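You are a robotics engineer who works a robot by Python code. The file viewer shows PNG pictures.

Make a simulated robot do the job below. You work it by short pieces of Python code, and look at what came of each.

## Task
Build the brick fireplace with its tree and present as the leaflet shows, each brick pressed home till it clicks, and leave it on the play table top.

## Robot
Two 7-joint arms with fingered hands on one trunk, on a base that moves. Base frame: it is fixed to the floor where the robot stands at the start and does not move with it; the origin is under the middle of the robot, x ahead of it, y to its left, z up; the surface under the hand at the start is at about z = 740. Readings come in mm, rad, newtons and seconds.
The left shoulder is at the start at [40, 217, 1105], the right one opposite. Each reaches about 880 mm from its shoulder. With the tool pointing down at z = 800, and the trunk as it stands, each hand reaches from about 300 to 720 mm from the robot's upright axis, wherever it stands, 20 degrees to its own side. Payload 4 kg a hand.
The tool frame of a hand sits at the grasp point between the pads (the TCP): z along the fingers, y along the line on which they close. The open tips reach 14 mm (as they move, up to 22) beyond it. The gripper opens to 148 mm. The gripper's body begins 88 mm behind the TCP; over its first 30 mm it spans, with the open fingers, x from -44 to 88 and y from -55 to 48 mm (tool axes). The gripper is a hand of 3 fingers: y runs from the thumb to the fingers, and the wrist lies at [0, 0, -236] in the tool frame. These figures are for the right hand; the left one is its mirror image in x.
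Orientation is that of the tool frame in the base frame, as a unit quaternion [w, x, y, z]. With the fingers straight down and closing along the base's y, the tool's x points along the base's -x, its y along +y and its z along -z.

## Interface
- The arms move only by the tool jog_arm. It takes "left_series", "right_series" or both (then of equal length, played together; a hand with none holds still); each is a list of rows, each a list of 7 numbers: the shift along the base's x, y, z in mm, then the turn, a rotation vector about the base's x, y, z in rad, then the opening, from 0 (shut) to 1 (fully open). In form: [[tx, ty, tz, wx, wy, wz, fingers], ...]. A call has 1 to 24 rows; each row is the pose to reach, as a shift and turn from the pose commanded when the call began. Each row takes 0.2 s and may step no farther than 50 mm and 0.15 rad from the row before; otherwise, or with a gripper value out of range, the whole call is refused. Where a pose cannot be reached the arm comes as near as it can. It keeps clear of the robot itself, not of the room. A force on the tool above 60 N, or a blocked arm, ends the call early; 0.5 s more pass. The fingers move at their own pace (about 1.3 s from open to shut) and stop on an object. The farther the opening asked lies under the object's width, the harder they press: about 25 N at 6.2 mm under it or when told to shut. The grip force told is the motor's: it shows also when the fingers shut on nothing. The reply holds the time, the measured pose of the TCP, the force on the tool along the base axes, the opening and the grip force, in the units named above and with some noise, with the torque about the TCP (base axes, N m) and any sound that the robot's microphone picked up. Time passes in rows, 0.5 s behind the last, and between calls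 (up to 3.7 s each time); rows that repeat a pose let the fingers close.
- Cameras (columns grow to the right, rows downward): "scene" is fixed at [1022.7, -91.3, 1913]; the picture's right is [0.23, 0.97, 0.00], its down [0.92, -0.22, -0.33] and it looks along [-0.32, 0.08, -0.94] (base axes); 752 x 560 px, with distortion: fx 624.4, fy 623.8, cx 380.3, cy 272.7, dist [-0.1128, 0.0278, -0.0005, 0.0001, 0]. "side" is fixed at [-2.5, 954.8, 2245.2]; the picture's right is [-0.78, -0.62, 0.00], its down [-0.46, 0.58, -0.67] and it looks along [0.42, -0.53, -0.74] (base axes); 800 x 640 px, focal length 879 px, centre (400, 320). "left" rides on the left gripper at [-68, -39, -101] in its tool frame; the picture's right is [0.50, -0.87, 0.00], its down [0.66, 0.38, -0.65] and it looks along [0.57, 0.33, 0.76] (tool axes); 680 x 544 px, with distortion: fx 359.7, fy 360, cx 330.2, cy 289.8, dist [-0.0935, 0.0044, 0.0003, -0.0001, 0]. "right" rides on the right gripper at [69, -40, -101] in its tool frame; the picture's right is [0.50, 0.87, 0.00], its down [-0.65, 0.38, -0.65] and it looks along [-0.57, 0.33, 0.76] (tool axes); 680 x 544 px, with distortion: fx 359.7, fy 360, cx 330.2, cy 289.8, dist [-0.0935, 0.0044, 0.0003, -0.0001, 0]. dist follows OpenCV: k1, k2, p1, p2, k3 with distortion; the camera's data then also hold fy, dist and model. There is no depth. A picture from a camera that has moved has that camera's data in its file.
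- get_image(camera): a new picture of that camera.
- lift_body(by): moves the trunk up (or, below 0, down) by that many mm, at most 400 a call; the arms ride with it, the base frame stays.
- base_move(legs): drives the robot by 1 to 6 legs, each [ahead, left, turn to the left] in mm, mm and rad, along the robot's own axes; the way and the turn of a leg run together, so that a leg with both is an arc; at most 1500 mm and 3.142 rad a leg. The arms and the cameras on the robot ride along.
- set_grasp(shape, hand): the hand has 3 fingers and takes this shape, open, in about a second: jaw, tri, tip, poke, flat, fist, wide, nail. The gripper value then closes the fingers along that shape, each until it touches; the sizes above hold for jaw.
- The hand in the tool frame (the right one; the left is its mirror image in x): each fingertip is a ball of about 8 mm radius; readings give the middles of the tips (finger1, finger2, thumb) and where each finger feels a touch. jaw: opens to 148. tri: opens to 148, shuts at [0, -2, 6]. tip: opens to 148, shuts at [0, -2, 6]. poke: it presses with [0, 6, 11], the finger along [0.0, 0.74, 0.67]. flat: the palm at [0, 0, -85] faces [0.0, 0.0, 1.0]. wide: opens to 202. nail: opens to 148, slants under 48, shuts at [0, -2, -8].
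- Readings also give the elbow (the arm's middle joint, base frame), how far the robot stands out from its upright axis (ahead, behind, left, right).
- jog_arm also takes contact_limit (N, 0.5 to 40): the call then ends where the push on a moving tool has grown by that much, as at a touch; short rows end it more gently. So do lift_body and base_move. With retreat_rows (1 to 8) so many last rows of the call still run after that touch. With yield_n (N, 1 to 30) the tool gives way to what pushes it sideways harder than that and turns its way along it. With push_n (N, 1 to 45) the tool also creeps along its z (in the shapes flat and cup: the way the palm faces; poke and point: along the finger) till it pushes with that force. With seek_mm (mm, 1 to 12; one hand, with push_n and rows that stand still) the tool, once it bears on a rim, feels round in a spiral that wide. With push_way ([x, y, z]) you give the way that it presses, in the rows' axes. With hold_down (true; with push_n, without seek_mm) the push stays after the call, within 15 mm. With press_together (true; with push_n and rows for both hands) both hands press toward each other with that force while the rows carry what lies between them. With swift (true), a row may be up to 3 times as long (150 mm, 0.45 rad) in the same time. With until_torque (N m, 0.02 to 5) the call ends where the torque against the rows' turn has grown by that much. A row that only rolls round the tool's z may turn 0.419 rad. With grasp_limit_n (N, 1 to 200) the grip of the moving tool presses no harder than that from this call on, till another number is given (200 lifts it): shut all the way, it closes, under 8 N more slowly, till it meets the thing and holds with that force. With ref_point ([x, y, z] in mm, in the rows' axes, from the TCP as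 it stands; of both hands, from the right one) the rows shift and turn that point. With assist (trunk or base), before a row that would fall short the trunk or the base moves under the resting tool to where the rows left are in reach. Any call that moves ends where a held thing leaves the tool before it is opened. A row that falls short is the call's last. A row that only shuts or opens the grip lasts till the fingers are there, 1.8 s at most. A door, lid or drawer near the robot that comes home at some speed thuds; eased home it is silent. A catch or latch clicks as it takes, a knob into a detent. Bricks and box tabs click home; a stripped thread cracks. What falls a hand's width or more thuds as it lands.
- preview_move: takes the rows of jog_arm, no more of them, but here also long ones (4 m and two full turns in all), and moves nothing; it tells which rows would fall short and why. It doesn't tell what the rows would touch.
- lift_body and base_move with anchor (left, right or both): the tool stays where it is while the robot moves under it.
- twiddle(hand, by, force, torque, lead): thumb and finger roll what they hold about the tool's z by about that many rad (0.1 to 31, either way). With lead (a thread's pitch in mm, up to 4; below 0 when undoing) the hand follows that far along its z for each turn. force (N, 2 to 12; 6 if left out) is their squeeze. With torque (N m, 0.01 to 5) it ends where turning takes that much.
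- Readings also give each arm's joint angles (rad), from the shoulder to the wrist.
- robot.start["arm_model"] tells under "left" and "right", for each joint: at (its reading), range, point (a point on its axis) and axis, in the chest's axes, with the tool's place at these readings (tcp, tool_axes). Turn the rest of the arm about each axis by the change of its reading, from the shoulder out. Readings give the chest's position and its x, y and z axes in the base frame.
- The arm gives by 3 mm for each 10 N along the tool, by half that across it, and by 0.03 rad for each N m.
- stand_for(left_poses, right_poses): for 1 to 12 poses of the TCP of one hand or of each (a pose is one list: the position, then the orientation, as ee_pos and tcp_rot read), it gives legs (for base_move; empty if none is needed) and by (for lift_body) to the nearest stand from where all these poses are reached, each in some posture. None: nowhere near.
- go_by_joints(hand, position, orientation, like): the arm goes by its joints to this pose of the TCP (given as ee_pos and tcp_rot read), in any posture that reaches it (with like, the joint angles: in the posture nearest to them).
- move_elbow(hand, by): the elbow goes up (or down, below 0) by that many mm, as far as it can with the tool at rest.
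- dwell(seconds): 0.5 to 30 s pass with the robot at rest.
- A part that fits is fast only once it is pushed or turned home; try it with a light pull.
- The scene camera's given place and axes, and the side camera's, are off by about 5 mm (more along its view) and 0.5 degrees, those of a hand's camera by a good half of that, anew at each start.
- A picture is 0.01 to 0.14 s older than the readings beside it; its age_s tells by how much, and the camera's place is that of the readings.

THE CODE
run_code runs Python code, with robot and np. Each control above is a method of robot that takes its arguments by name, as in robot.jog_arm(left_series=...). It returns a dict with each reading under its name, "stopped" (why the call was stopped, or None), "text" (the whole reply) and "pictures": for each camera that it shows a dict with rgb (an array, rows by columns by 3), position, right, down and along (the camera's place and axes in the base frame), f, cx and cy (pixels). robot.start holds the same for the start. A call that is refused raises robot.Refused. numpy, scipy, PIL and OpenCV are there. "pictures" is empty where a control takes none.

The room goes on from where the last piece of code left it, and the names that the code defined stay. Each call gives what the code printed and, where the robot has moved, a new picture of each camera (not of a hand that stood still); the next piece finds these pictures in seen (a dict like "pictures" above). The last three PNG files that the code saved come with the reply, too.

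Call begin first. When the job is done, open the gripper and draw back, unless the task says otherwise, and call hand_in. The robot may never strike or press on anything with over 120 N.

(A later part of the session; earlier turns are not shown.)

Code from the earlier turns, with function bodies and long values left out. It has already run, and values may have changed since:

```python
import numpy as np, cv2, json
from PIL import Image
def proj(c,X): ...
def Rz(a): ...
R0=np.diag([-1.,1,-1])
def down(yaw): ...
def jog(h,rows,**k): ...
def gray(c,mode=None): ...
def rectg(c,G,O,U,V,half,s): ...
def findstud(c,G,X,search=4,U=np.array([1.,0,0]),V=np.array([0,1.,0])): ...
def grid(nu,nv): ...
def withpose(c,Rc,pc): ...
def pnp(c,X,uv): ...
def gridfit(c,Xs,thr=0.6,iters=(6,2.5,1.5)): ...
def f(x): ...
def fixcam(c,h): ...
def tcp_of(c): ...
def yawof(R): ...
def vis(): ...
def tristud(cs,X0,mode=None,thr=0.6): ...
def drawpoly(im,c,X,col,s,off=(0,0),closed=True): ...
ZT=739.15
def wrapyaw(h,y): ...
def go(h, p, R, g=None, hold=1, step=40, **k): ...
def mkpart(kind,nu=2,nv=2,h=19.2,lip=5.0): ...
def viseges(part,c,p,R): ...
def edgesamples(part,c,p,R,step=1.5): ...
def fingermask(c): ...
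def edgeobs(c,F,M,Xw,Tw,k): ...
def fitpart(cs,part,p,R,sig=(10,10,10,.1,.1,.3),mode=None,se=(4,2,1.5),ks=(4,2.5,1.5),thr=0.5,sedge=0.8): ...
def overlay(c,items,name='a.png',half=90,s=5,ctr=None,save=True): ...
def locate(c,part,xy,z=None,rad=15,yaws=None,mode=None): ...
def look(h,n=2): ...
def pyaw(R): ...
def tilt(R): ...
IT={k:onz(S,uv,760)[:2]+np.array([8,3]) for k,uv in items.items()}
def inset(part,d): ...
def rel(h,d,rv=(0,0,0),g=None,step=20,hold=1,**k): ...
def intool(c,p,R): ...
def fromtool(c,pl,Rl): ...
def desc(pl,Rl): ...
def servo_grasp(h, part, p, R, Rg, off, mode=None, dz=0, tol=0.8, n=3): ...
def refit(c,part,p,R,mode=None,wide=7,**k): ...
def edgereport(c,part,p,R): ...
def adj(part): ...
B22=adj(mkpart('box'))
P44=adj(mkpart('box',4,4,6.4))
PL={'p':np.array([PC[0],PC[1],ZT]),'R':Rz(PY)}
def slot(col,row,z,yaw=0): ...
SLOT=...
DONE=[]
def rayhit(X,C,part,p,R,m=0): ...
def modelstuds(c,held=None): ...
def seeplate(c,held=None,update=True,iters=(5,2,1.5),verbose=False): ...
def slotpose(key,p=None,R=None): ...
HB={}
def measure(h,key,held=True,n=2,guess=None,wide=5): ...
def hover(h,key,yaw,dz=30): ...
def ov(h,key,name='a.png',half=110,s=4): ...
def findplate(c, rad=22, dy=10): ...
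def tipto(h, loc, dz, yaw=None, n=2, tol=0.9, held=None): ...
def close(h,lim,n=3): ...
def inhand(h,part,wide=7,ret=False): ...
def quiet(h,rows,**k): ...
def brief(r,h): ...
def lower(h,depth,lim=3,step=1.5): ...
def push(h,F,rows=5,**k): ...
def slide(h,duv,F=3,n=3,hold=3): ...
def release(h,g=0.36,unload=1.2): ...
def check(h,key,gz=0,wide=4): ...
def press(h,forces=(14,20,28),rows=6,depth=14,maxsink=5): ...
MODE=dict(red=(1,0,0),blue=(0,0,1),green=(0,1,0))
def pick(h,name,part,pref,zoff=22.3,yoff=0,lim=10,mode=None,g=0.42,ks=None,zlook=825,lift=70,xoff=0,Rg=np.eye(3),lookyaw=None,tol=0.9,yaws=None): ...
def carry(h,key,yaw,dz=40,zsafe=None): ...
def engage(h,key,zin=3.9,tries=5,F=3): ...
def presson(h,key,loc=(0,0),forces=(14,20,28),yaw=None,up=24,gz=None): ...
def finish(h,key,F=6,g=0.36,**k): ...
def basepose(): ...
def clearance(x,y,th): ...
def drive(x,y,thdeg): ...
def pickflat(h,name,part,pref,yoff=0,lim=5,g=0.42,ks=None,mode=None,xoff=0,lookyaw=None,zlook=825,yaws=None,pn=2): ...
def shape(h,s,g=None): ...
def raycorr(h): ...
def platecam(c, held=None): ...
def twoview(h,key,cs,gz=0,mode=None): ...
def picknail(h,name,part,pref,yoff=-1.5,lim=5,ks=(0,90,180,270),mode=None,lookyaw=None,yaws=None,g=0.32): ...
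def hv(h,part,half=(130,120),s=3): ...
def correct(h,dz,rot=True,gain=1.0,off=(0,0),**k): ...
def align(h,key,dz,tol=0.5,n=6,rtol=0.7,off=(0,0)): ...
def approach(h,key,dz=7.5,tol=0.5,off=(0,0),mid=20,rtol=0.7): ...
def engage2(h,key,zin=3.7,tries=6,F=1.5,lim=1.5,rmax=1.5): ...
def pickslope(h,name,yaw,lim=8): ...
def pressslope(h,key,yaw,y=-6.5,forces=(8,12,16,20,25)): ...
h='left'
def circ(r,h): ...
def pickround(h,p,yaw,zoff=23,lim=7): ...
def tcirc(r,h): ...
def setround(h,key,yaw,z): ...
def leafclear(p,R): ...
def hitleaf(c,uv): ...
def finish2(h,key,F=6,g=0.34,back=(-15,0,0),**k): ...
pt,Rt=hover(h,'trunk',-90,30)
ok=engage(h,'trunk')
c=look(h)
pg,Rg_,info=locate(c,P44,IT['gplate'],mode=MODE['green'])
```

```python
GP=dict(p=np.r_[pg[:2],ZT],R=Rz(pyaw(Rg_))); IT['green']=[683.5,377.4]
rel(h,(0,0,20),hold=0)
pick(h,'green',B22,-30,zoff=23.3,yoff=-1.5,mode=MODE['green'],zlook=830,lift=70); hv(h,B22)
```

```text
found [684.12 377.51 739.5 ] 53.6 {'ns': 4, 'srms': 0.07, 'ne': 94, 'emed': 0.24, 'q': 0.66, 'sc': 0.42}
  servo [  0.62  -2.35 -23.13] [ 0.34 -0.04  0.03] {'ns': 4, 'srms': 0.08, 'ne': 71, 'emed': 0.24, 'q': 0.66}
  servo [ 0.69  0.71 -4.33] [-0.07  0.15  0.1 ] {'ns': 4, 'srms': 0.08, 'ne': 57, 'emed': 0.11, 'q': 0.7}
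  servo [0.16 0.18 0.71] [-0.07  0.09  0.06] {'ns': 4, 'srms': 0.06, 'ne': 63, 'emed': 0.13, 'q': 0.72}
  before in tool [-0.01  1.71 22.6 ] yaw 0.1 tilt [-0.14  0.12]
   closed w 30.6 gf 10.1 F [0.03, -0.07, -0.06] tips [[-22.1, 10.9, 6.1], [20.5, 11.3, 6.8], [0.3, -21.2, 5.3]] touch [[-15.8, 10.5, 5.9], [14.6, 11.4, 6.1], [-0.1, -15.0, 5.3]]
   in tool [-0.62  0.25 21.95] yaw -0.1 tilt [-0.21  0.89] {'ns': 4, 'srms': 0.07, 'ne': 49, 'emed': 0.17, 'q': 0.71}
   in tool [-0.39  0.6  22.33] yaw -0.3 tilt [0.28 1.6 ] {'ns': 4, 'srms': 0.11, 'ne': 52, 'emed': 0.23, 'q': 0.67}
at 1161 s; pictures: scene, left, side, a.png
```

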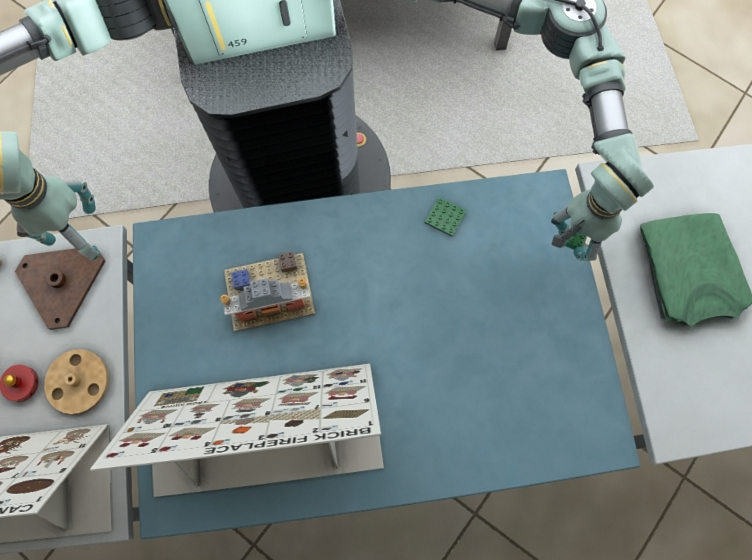

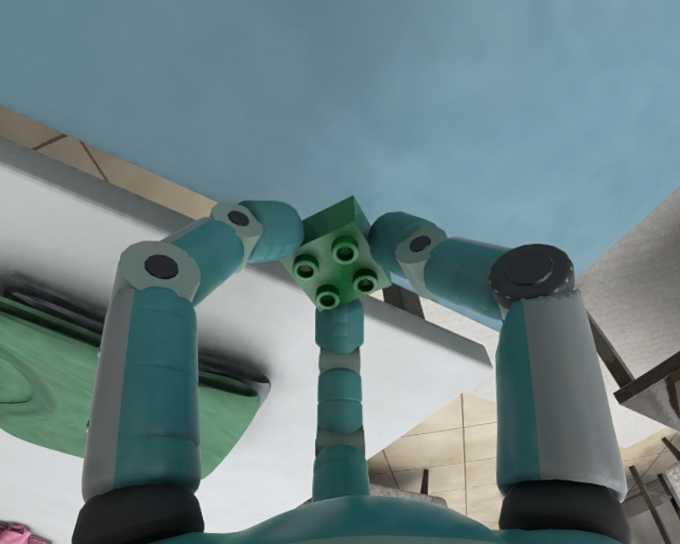

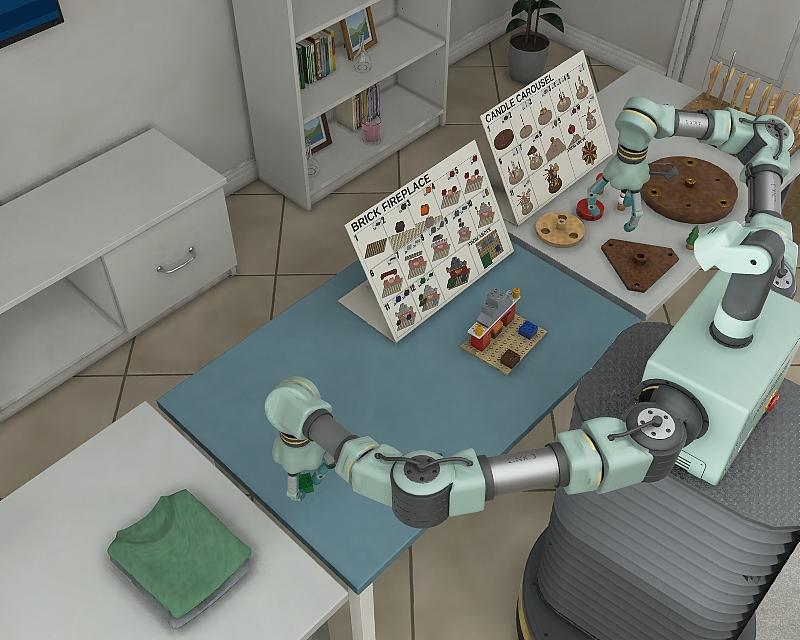

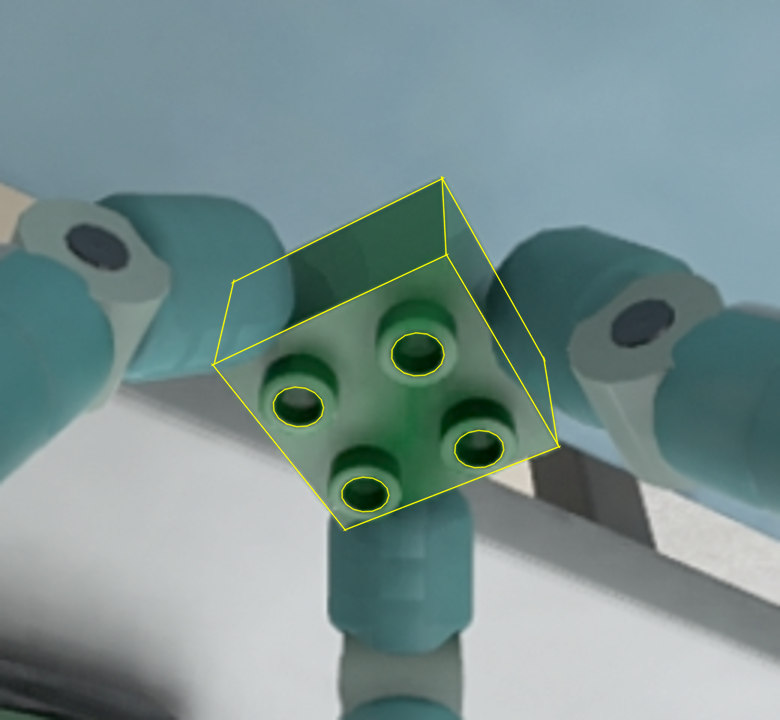

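```python
MAIN=dict(PL=dict(PL),DONE=list(DONE),seeplate=seeplate,fingermask=fingermask)
def hullmask(c,part,p,R,grow=2):
    a,b,hh=part['a'],part['b'],part['h']; X=np.array([[s*a,t*b,z] for s in(-1,1) for t in(-1,1) for z in(0,hh)]+[list(S+[dx,dy,0]) for S in part['st'] for dx in(-4,4) for dy in(-4,4)])
    m=np.zeros(c['rgb'].shape[:2],np.uint8); cv2.fillConvexPoly(m,cv2.convexHull(np.round(proj(c,p+X@R.T)).astype(np.int32)),1)
    return cv2.dilate(m,np.ones((2*grow+1,2*grow+1),np.uint8))>0
def seegreen(c,held=None,update=True,**k):
    global fingermask
    fm=MAIN['fingermask']; M=fm(c)
    if held: M=M|hullmask(c,*held)
    fingermask=lambda c_:M
    try: p,R,i=refit(c,P44,PL['p'],PL['R'],mode=MODE['green'],wide=4,sig=(6,6,1.5,.002,.002,.08))
    finally: fingermask=fm
    info=dict(n=i['ns'],rms=(i['srms'],i['ne'],i['emed']),dp=np.round(p-PL['p'],1).tolist(),dyaw=round(float(pyaw(R)-pyaw(PL['R'])),2))
    if update and i['ns']>=3: PL['p']=np.r_[p[:2]*.7+PL['p'][:2]*.3,ZT]; PL['R']=Rz(pyaw(R))
    return p,R,info
seeplate=seegreen; PL.update(GP); SLOT['gsub']=(B22,np.array([0,0,6.4]),np.eye(3))
pt,Rt=hover(h,'gsub',-40,35); go(h,pt+[0,0,25],Rt,hold=0); go(h,pt,Rt)
measure(h,'gsub'); correct(h,18); e,er=align(h,'gsub',7.5,tol=0.4)
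hb=HB[h]; overlay(hb['c'],[(B22,hb['p'],hb['R']),(P44,hb['pp'],hb['Rp'])],half=130,s=3)
```

```text
err uvz [ 0.67  0.42 37.91] rot [-0.38  0.13  0.88] | b 4 0.08 68 0.15 | pl 8 (0.08, 135, 0.35) [0.9, -0.0, 0.2] 0.07 | in tool [-0.58  1.09 22.19] yaw 0.3 tilt [0.03 1.52]
 err uvz [ 0.03 -0.02 16.7 ] rot [-0.36  0.12 -0.18] | b 4 0.07 69 0.15 | pl 4 (0.08, 155, 0.3) [-0.9, -0.3, -0.2] -0.02 | in tool [-0.69  1.05 22.07] yaw 0.3 tilt [-0.02  1.61]
 err uvz [-0.09  0.43  7.74] rot [-0.17  0.14 -0.02] | b 4 0.08 60 0.17 | pl 3 (0.05, 147, 0.2) [0.5, 0.3, -0.4] -0.21 | in tool [-0.69  1.04 22.04] yaw 0.3 tilt [0.03 1.62]
 err uvz [-0.54  0.42  7.64] rot [-0.25  0.2  -0.1 ] | b 4 0.08 63 0.17 | pl 3 (0.07, 143, 0.23) [0.1, 0.1, -0.3] -0.01 | in tool [-0.67  1.04 22.08] yaw 0.2 tilt [0.01 1.68]
 err uvz [ 0.41 -0.82  7.25] rot [-0.69  0.93 -0.34] | b 4 0.09 71 0.15 | pl 3 (0.05, 139, 0.22) [-0.2, -0.0, 0.1] -0.06 | in tool [-0.83  0.96 21.83] yaw -0.1 tilt [-0.25  2.26]
 err uvz [-0.08 -0.47  8.27] rot [ 0.01 -0.08 -0.39] | b 4 0.09 68 0.13 | pl 3 (0.06, 140, 0.21) [-0.1, 0.0, -0.3] 0.13 | in tool [-0.79  0.92 21.9 ] yaw -0.1 tilt [-0.25  2.44]
 err uvz [0.14 0.22 7.25] rot [ 0.16 -0.29 -0.53] | b 4 0.09 69 0.16 | pl 3 (0.07, 146, 0.23) [0.1, -0.2, 0.5] 0.15 | in tool [-0.8   0.98 21.87] yaw -0.1 tilt [-0.23  2.29]
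at 1168 s; pictures: scene, left, side, a.png
```

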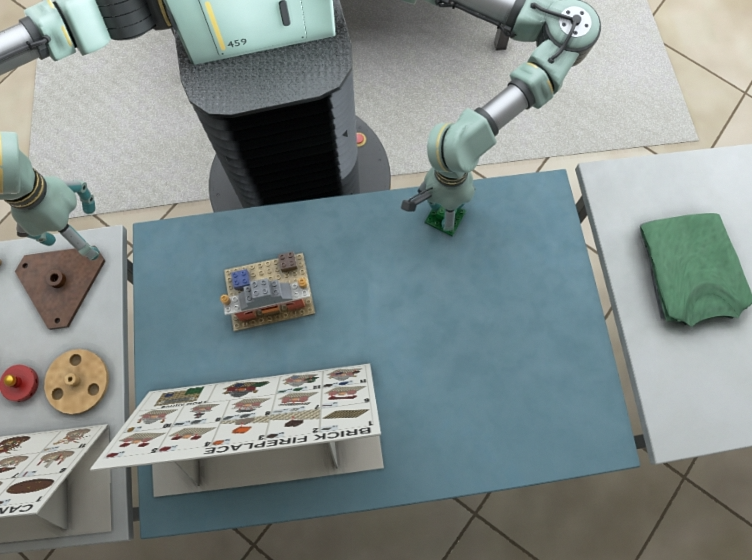

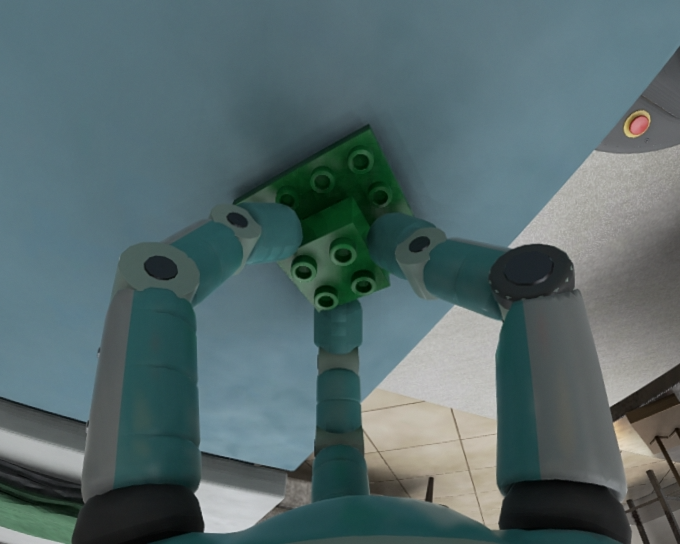

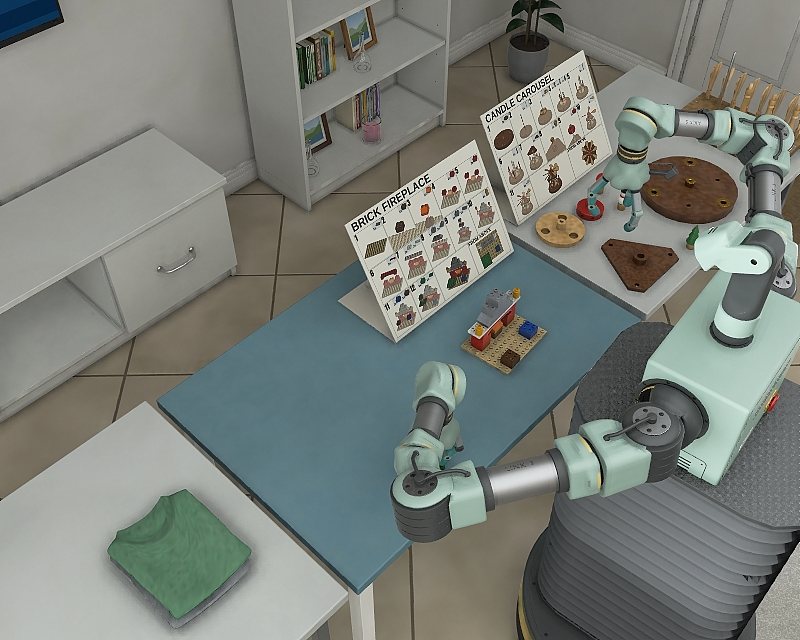

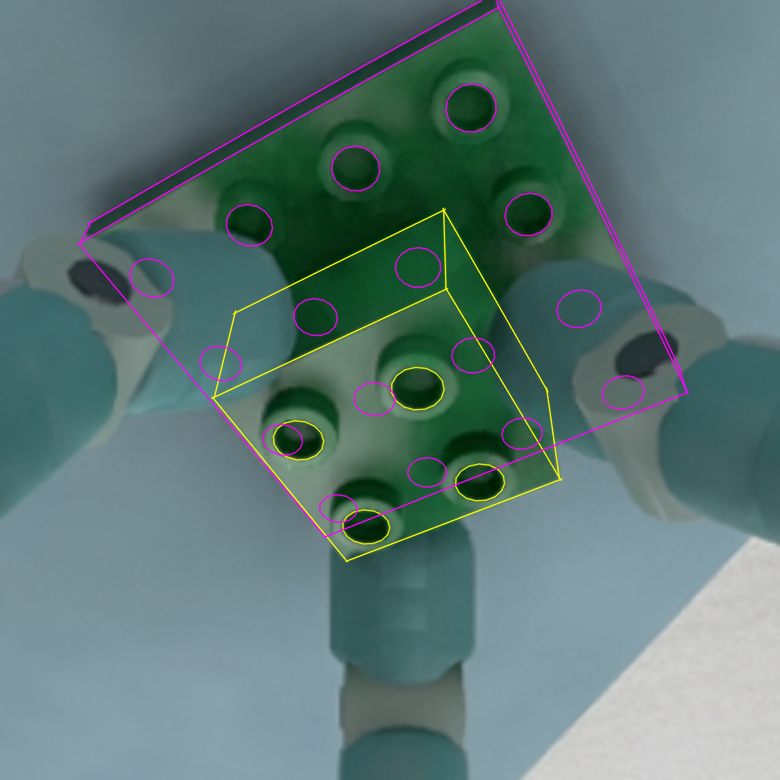

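```python
ok=engage2(h,'gsub',zin=3.8,tries=3,F=1.5,lim=2,rmax=2.2); print(ok)
hb=HB[h]; overlay(hb['c'],[(B22,hb['p'],hb['R']),(P44,hb['pp'],hb['Rp'])],half=130,s=3)
```

```text
z 772.2 F [0.1, 0.0, 0.8] w 28.0 gf 9.7 ['touch']
 err uvz [1.59 0.68 4.72] rot [ 0.18 -1.6  -0.37] | b 4 0.09 67 0.18 | pl 3 (0.07, 139, 0.24) [0.4, 0.1, -0.3] -0.21 | in tool [-0.66  1.47 22.4 ] yaw -0.1 tilt [-0.25  0.91]
   z 770.3 F [0.23, 0.29, 0.38] w 28.0 gf 9.5 []
 err uvz [-0.04 -0.21  3.81] rot [ 0.14 -1.3   0.19] | b 4 0.07 58 0.14 | pl 2 (0.04, 143, 0.19) [0.9, 0.4, -0.7] -0.61 | in tool [-0.67  1.39 22.12] yaw -0.2 tilt [-0.2   1.26]
   z 770.3 F [0.34, -0.24, 1.6] w 28.0 gf 10.0 []
 err uvz [-0.08 -0.13  3.85] rot [ 0.07 -1.34  0.35] | b 4 0.09 57 0.11 | pl 2 (0.05, 134, 0.19) [0.6, 0.6, -0.8] -0.58 | in tool [-0.64  1.47 22.24] yaw 0.0 tilt [-0.25  1.2 ]
   z 770.3 F [0.5, -0.25, 1.72] w 28.0 gf 10.1 []
 err uvz [-0.11 -0.12  3.84] rot [ 0.09 -1.27  0.32] | b 4 0.1 58 0.14 | pl 2 (0.06, 141, 0.2) [0.6, 0.7, -0.8] -0.52 | in tool [-0.63  1.46 22.26] yaw 0.1 tilt [-0.24  1.26]
False
at 1174 s; pictures: scene, left, side, a.png
```

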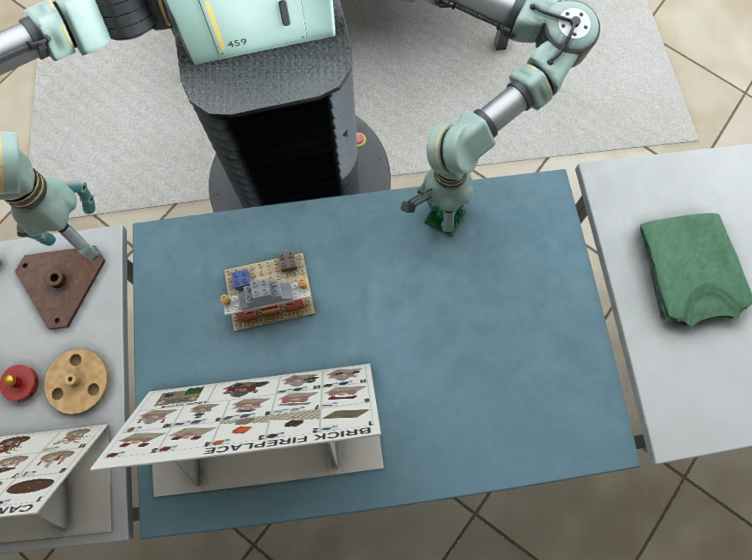

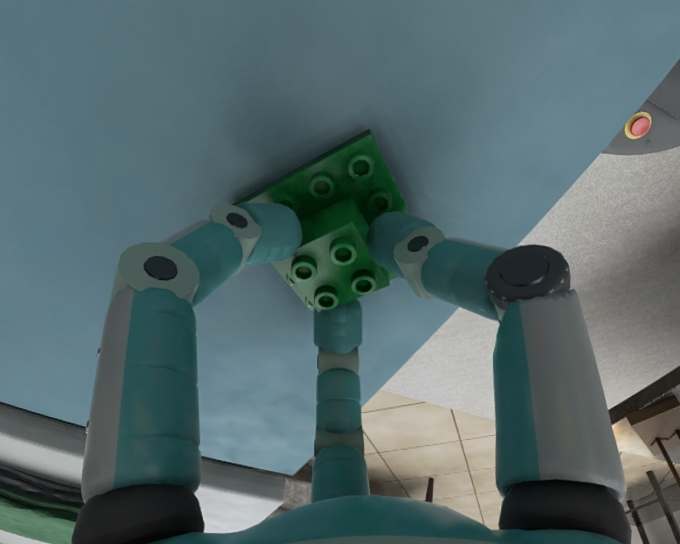

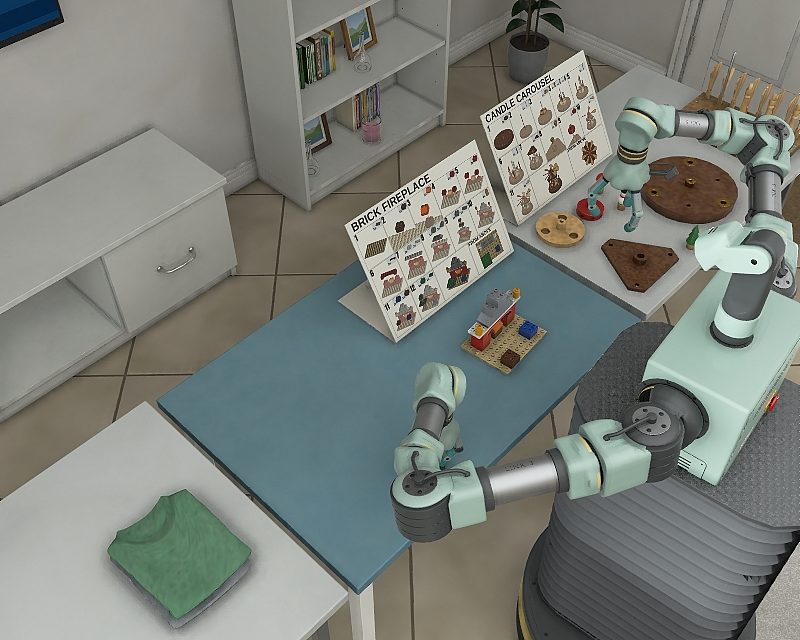

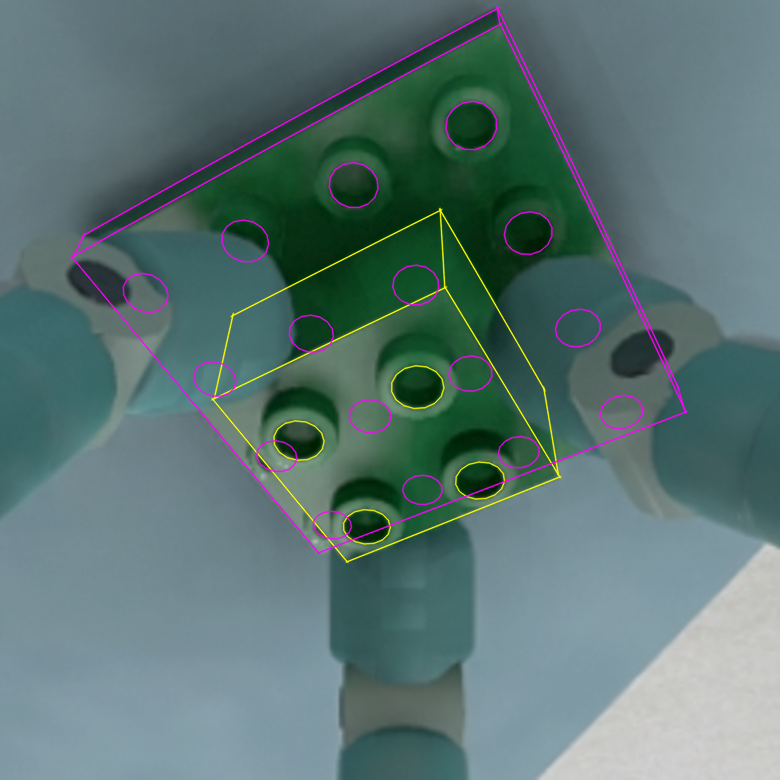

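```python
push(h,6); release(h,0.34,unload=1.8); rel(h,(0,0,33),step=12); e,er=check(h,'gsub',3); print(raycorr(h))
hb=HB[h]; overlay(hb['c'],[(B22,hb['p'],hb['R']),(P44,hb['pp'],hb['Rp'])],half=110,s=4)
```

```text
z 770.4 F [-1.17, 0.25, 4.31] w 28.0 gf 9.5 []
   z 770.5 F [0.26, -0.04, 0.85] w 51.5 gf 0.0 []
 err uvz [ 0.08 -0.18  2.91] rot [-0.03 -0.49  0.14] | b 4 0.05 138 0.11 | pl 6 (0.08, 198, 0.23) [-0.0, -0.3, -0.4] -0.18 
[ 0.14 -0.09  2.71]
at 1178 s; pictures: scene, left, side, a.png
```

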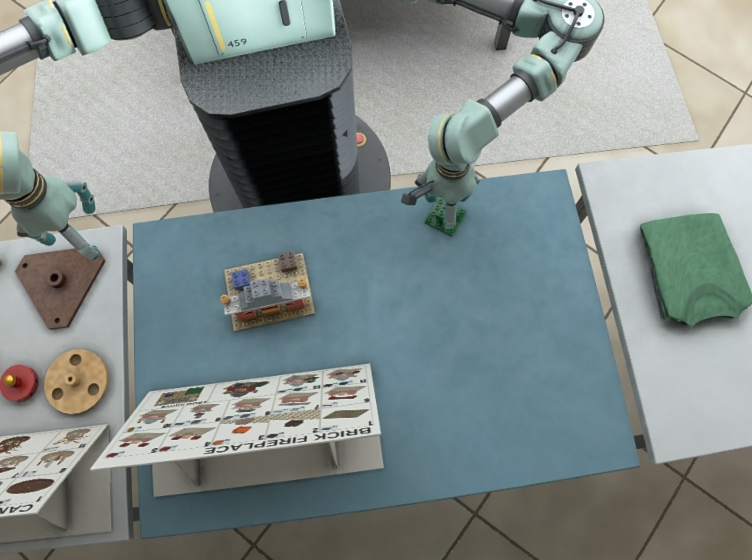

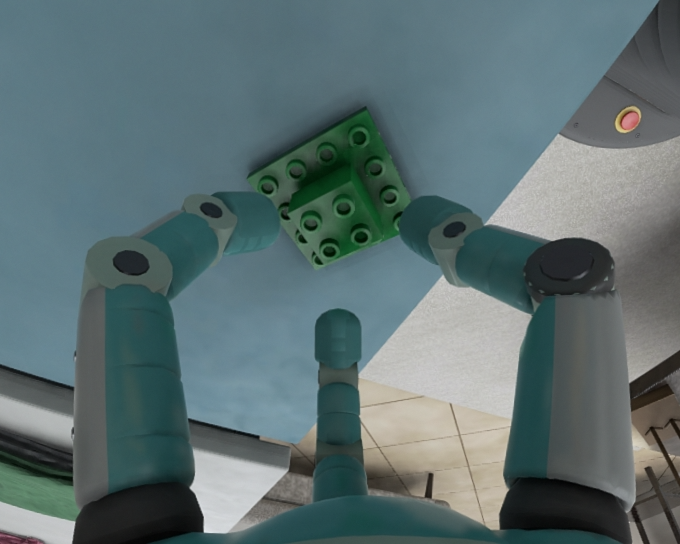

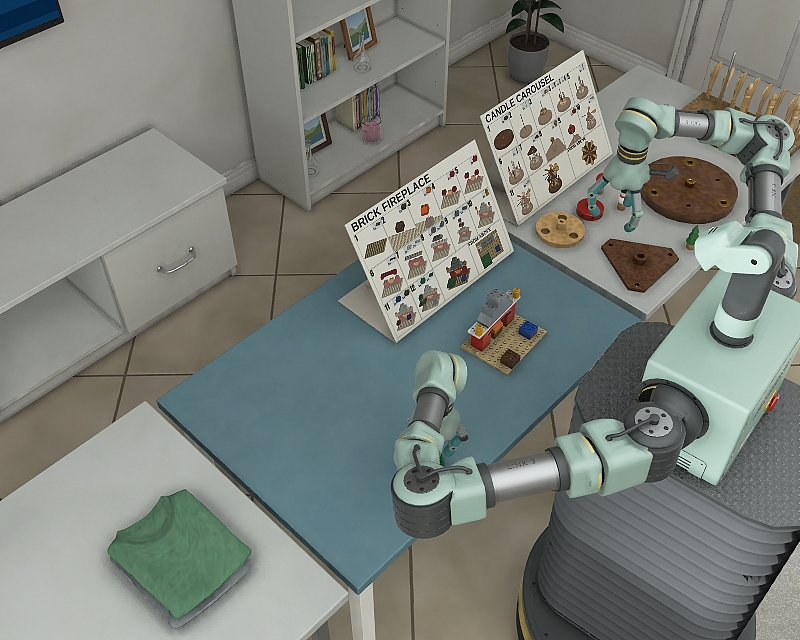

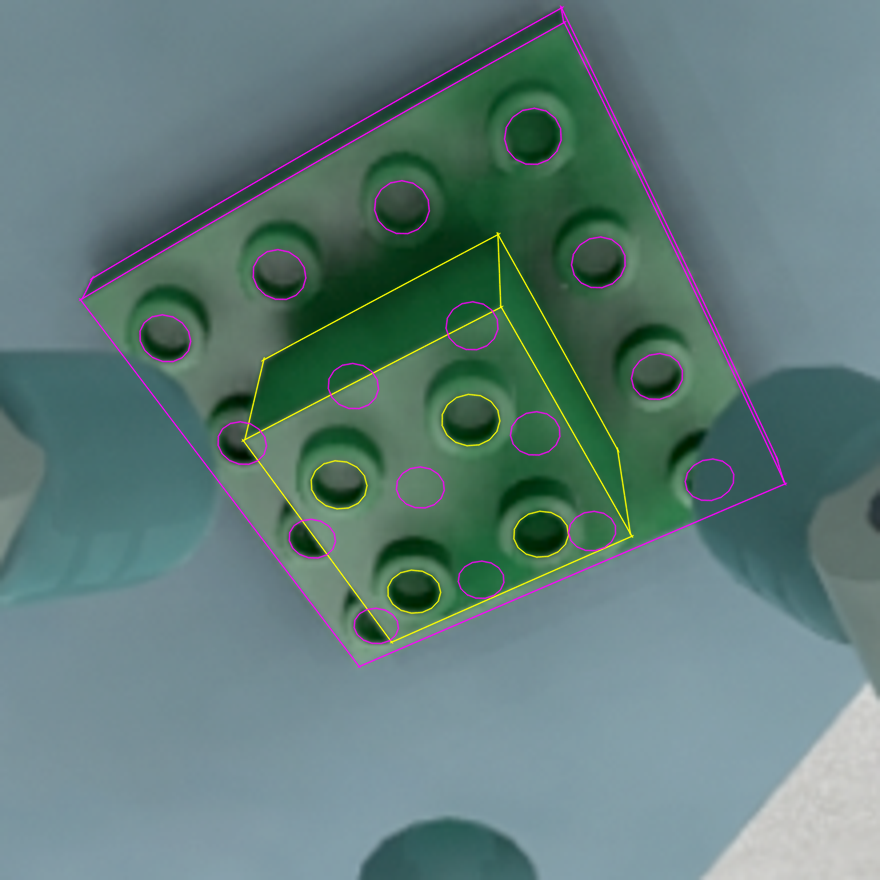

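```python
ok=presson(h,'gsub',forces=(16,22,28,34)); jog(h,[[0,0,0,0,0,0,0.42]]*2); e,er=check(h,'gsub'); print(ok,raycorr(h))
hb=HB[h]; overlay(hb['c'],[(B22,hb['p'],hb['R']),(P44,hb['pp'],hb['Rp'])],half=110,s=4)
```

```text
z 788.2 F [-0.4, 0.5, 0.1] w 0.2 gf 24.7 ['touch']
   z 784.7 F [-1.47, 1.01, 11.99] w 0.2 gf 25.1 ['heard: click']
 err uvz [ 0.03 -0.17 -0.25] rot [-0.38  0.01  0.09] | b 4 0.07 128 0.14 | pl 9 (0.11, 176, 0.31) [0.9, -0.2, 0.4] 0.04 
True [ 0.09 -0.05 -0.52]
at 1188 s; pictures: scene, left, side, a.png
```

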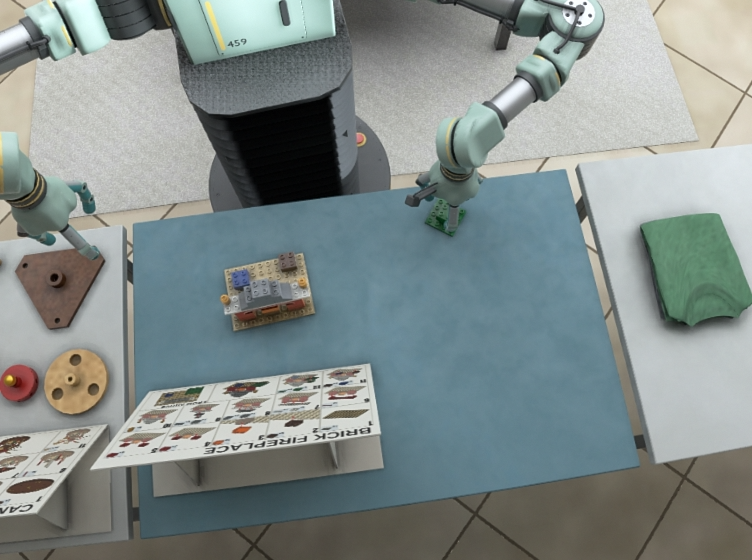

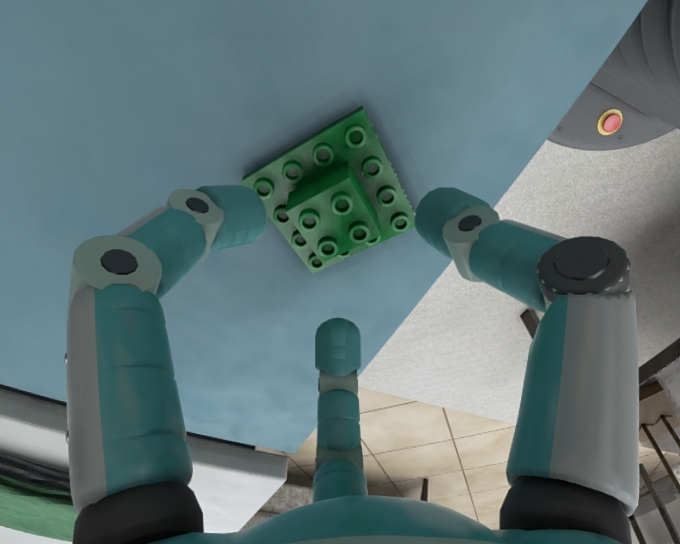

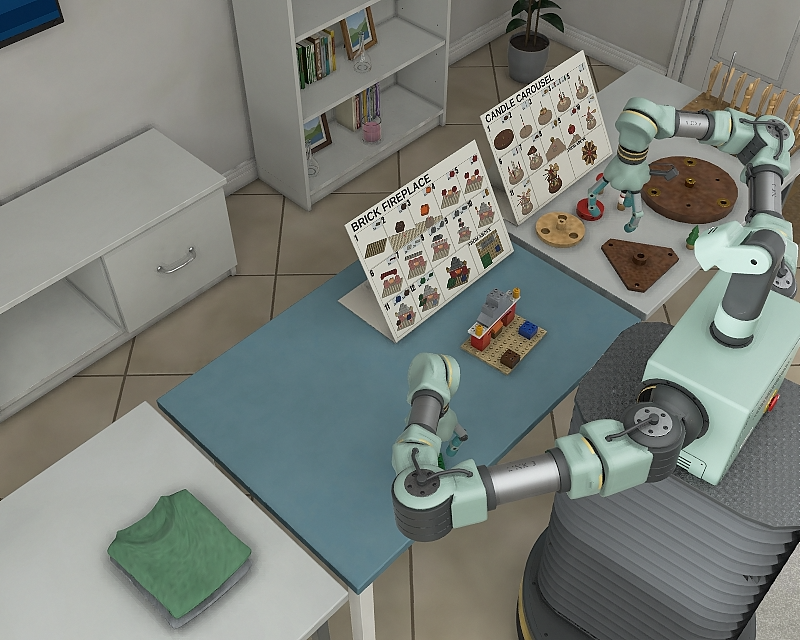

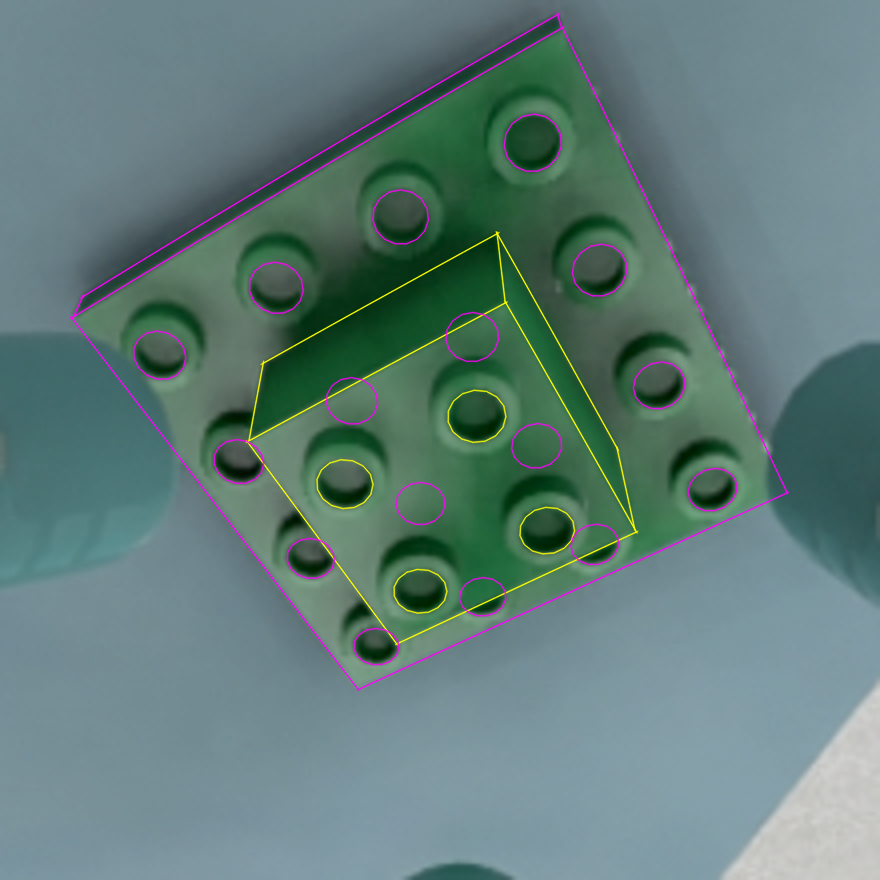

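```python
hb=HB[h]; pT,RT=hb['p'].copy(),Rz(pyaw(hb['R'])); cT=hb['c']
_edgesamples=edgesamples; _viseges=viseges
def edgesamples(part,c,p,R,step=1.5):
    if 'sub' not in part: return _edgesamples(part,c,p,R,step)
    X1,T1=_edgesamples(B22,c,p,R,step); k=X1[:,2]>3; X1,T1=X1[k],T1[k]
    X2,T2=_edgesamples(P44,c,p+R@np.array([0,0,-6.4]),R,step); X2=X2+[0,0,-6.4]
    k=~rayhit(p+X2@R.T,c['position'],B22,p,R,3)
    return np.vstack([X1,X2[k]]),np.vstack([T1,T2[k]])
so=P44['st']+[0,0,-6.4]; so=so[np.abs(so[:,:2]).max(1)>20]
ctool=pT+RT@np.array([0,-1.5,23.3]); Rt_=RT@R0; cpos=ctool+Rt_@np.array([-68,-39,-101.])
so=so[~rayhit(pT+so@RT.T,cpos,B22,pT,RT,5)]; print(so,yawof(Rt_))
TREE=dict(B22); TREE.update(sub=1,st=np.vstack([B22['st'],so]),E=B22['E']+[(a+[0,0,-6.4],b+[0,0,-6.4],n) for a,b,n in P44['E']])
p,R,info=refit(cT,TREE,pT,RT,mode=MODE['green'],wide=3); print(p,pyaw(R),tilt(R),info); overlay(cT,[(TREE,p,R)],half=110,s=4)
```

```text
[[-24.  -24.    4.5]
 [ -8.  -24.    4.5]
 [  8.  -24.    4.5]
 [ 24.  -24.    4.5]
 [ 24.   -8.    4.5]
 [ 24.    8.    4.5]
 [ 24.   24.    4.5]] -41.846119928244796
[550.43 164.16 745.64] -41.918165246721806 [0.04 0.04] {'ns': 10, 'srms': 0.1, 'ne': 257, 'emed': 0.23, 'q': 0.64}
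at 1188 s; pictures: a.png
```

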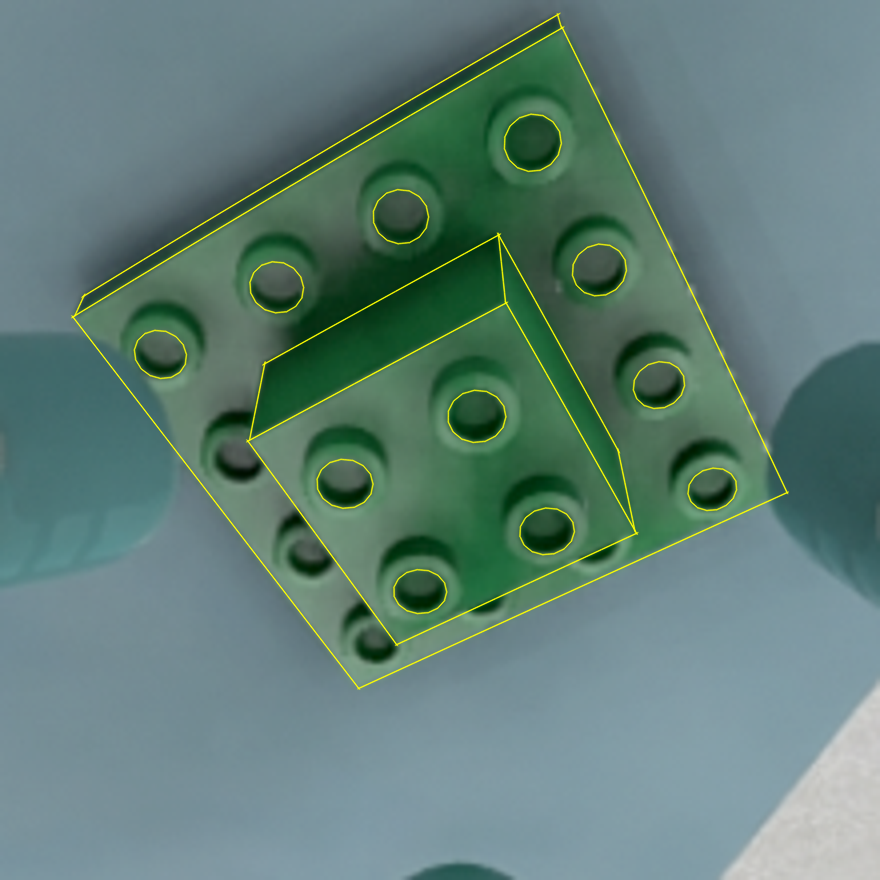

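```python
md=MODE['green']; off=np.array([0,-1.5,23.3])
p,R=servo_grasp(h,TREE,p,R,R0,off,mode=md,dz=5,n=1); p,R=servo_grasp(h,TREE,p,R,R0,off,mode=md,tol=0.9,n=3)
c=look(h); p,R,info=fitpart(c,TREE,p,R,sig=(6,6,2,.003,.003,.1),mode=md); pl,Rl=intool(c,p,R); print('  before',desc(pl,Rl))
HB[h]=dict(pl=pl,Rl=Rl,mode=md); close(h,10); inhand(h,TREE,wide=4)
rel(h,(0,0,12),step=6,hold=1); inhand(h,TREE,wide=4); hv(h,TREE)
```

```text
servo [  0.41  -0.97 -27.54] [-0.24 -0.16  0.08] {'ns': 9, 'srms': 0.1, 'ne': 257, 'emed': 0.22, 'q': 0.66}
  servo [-0.57  0.7  -4.54] [-0.09  0.17 -0.09] {'ns': 9, 'srms': 0.1, 'ne': 226, 'emed': 0.21, 'q': 0.68}
  servo [-0.54 -0.41 -0.31] [ 0.43  0.05 -0.14] {'ns': 9, 'srms': 0.12, 'ne': 224, 'emed': 0.22, 'q': 0.68}
  before in tool [ 0.25  0.95 23.6 ] yaw -0.1 tilt [ 0.26 -0.19]
   closed w 30.5 gf 10.0 F [-0.16, -0.04, 0.11] tips [[-21.9, 12.6, 4.6], [19.6, 10.6, 5.1], [-0.4, -20.5, 4.4]] touch [[-17.7, 11.3, 5.4], [14.9, 10.2, 5.5], [-0.9, -14.1, 5.1]]
   in tool [-0.72  1.4  22.47] yaw 0.5 tilt [0.09 0.29] {'ns': 6, 'srms': 0.12, 'ne': 190, 'emed': 0.18, 'q': 0.71}
   in tool [-0.87  2.19 22.69] yaw 0.3 tilt [-0.32  1.19] {'ns': 6, 'srms': 0.14, 'ne': 153, 'emed': 0.19, 'q': 0.68}
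at 1192 s; pictures: scene, left, side, a.png
```

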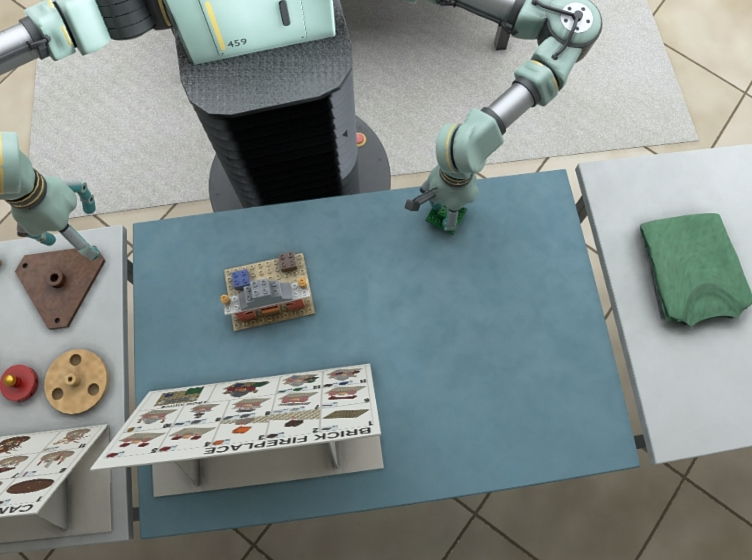

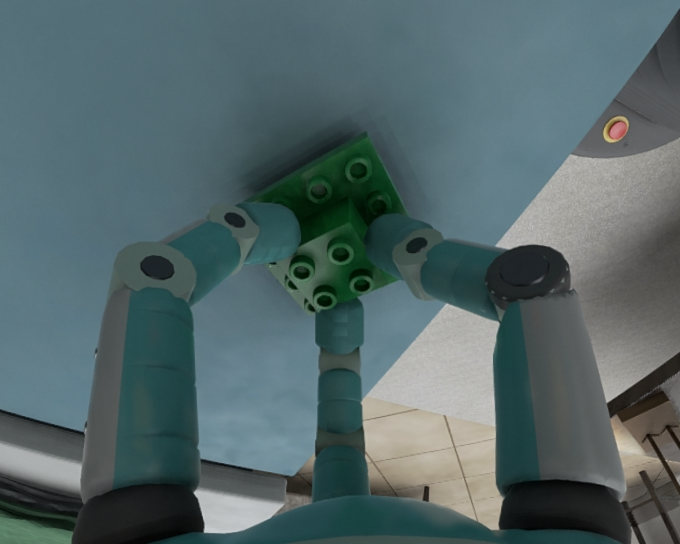

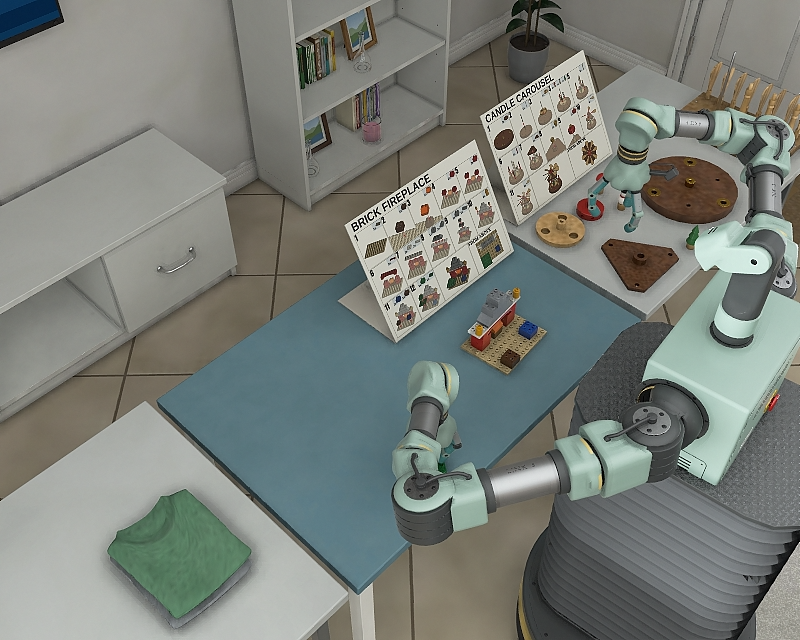

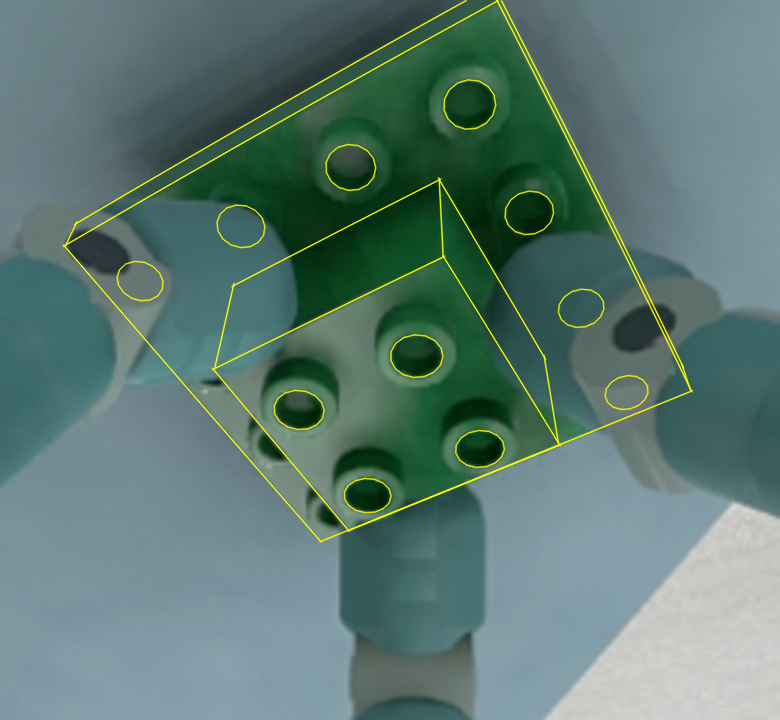

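```python
PL.update(MAIN['PL']); _seeplate=MAIN['seeplate']
def seeplate(c,held=None,**k):
    if held and 'sub' in held[0]:
        held=(dict(a=31.9,b=31.9,h=12),held[1]+held[2]@np.array([0,0,-6.4]),held[2])
    return _seeplate(c,held,**k)
SLOT['tree']=(TREE,SLOT['gtop'][1],np.eye(3))
rel(h,(0,0,70),step=25,hold=0); go(h,[555,20,855],down(-80),hold=0); pt,Rt=hover(h,'tree',-90,30); go(h,pt+[-15,0,15],Rt)
e,er=measure(h,'tree',wide=4); correct(h,18); e,er=align(h,'tree',7.5,tol=0.45); ov(h,'tree',half=140,s=3)
```

```text
err uvz [ -1.9  -13.97  42.4 ] rot [-0.09  0.22 -0.03] | b 6 0.13 179 0.24 | pl 31 0.15 [0.6, 0.3, -0.1] 0.0 | in tool [-0.9   2.53 22.85] yaw 0.2 tilt [-0.03  1.22]
 err uvz [-0.53 -0.56 19.08] rot [ 0.05  0.38 -0.08] | b 6 0.13 171 0.2 | pl 23 0.15 [-0.1, -0.6, 0.1] 0.03 | in tool [-0.91  2.57 22.83] yaw 0.1 tilt [0.03 1.03]
 err uvz [0.2  0.66 6.95] rot [ 0.29  0.2  -0.13] | b 6 0.13 185 0.18 | pl 23 0.15 [0.3, -0.2, -0.1] -0.06 | in tool [-0.93  2.65 22.94] yaw 0.0 tilt [-0.14  0.81]
 err uvz [ 0.37 -0.44  7.3 ] rot [ 0.3   0.17 -0.15] | b 6 0.11 185 0.17 | pl 25 0.18 [0.5, 0.1, -0.5] 0.21 | in tool [-0.92  2.66 22.96] yaw 0.0 tilt [-0.14  0.81]
 err uvz [ 0.09 -0.34  8.18] rot [ 0.34  0.19 -0.11] | b 6 0.11 182 0.21 | pl 24 0.16 [-0.6, 0.0, -0.1] -0.12 | in tool [-0.91  2.66 22.87] yaw 0.1 tilt [-0.1   0.72]
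at 1201 s; pictures: scene, left, side, a.png
```

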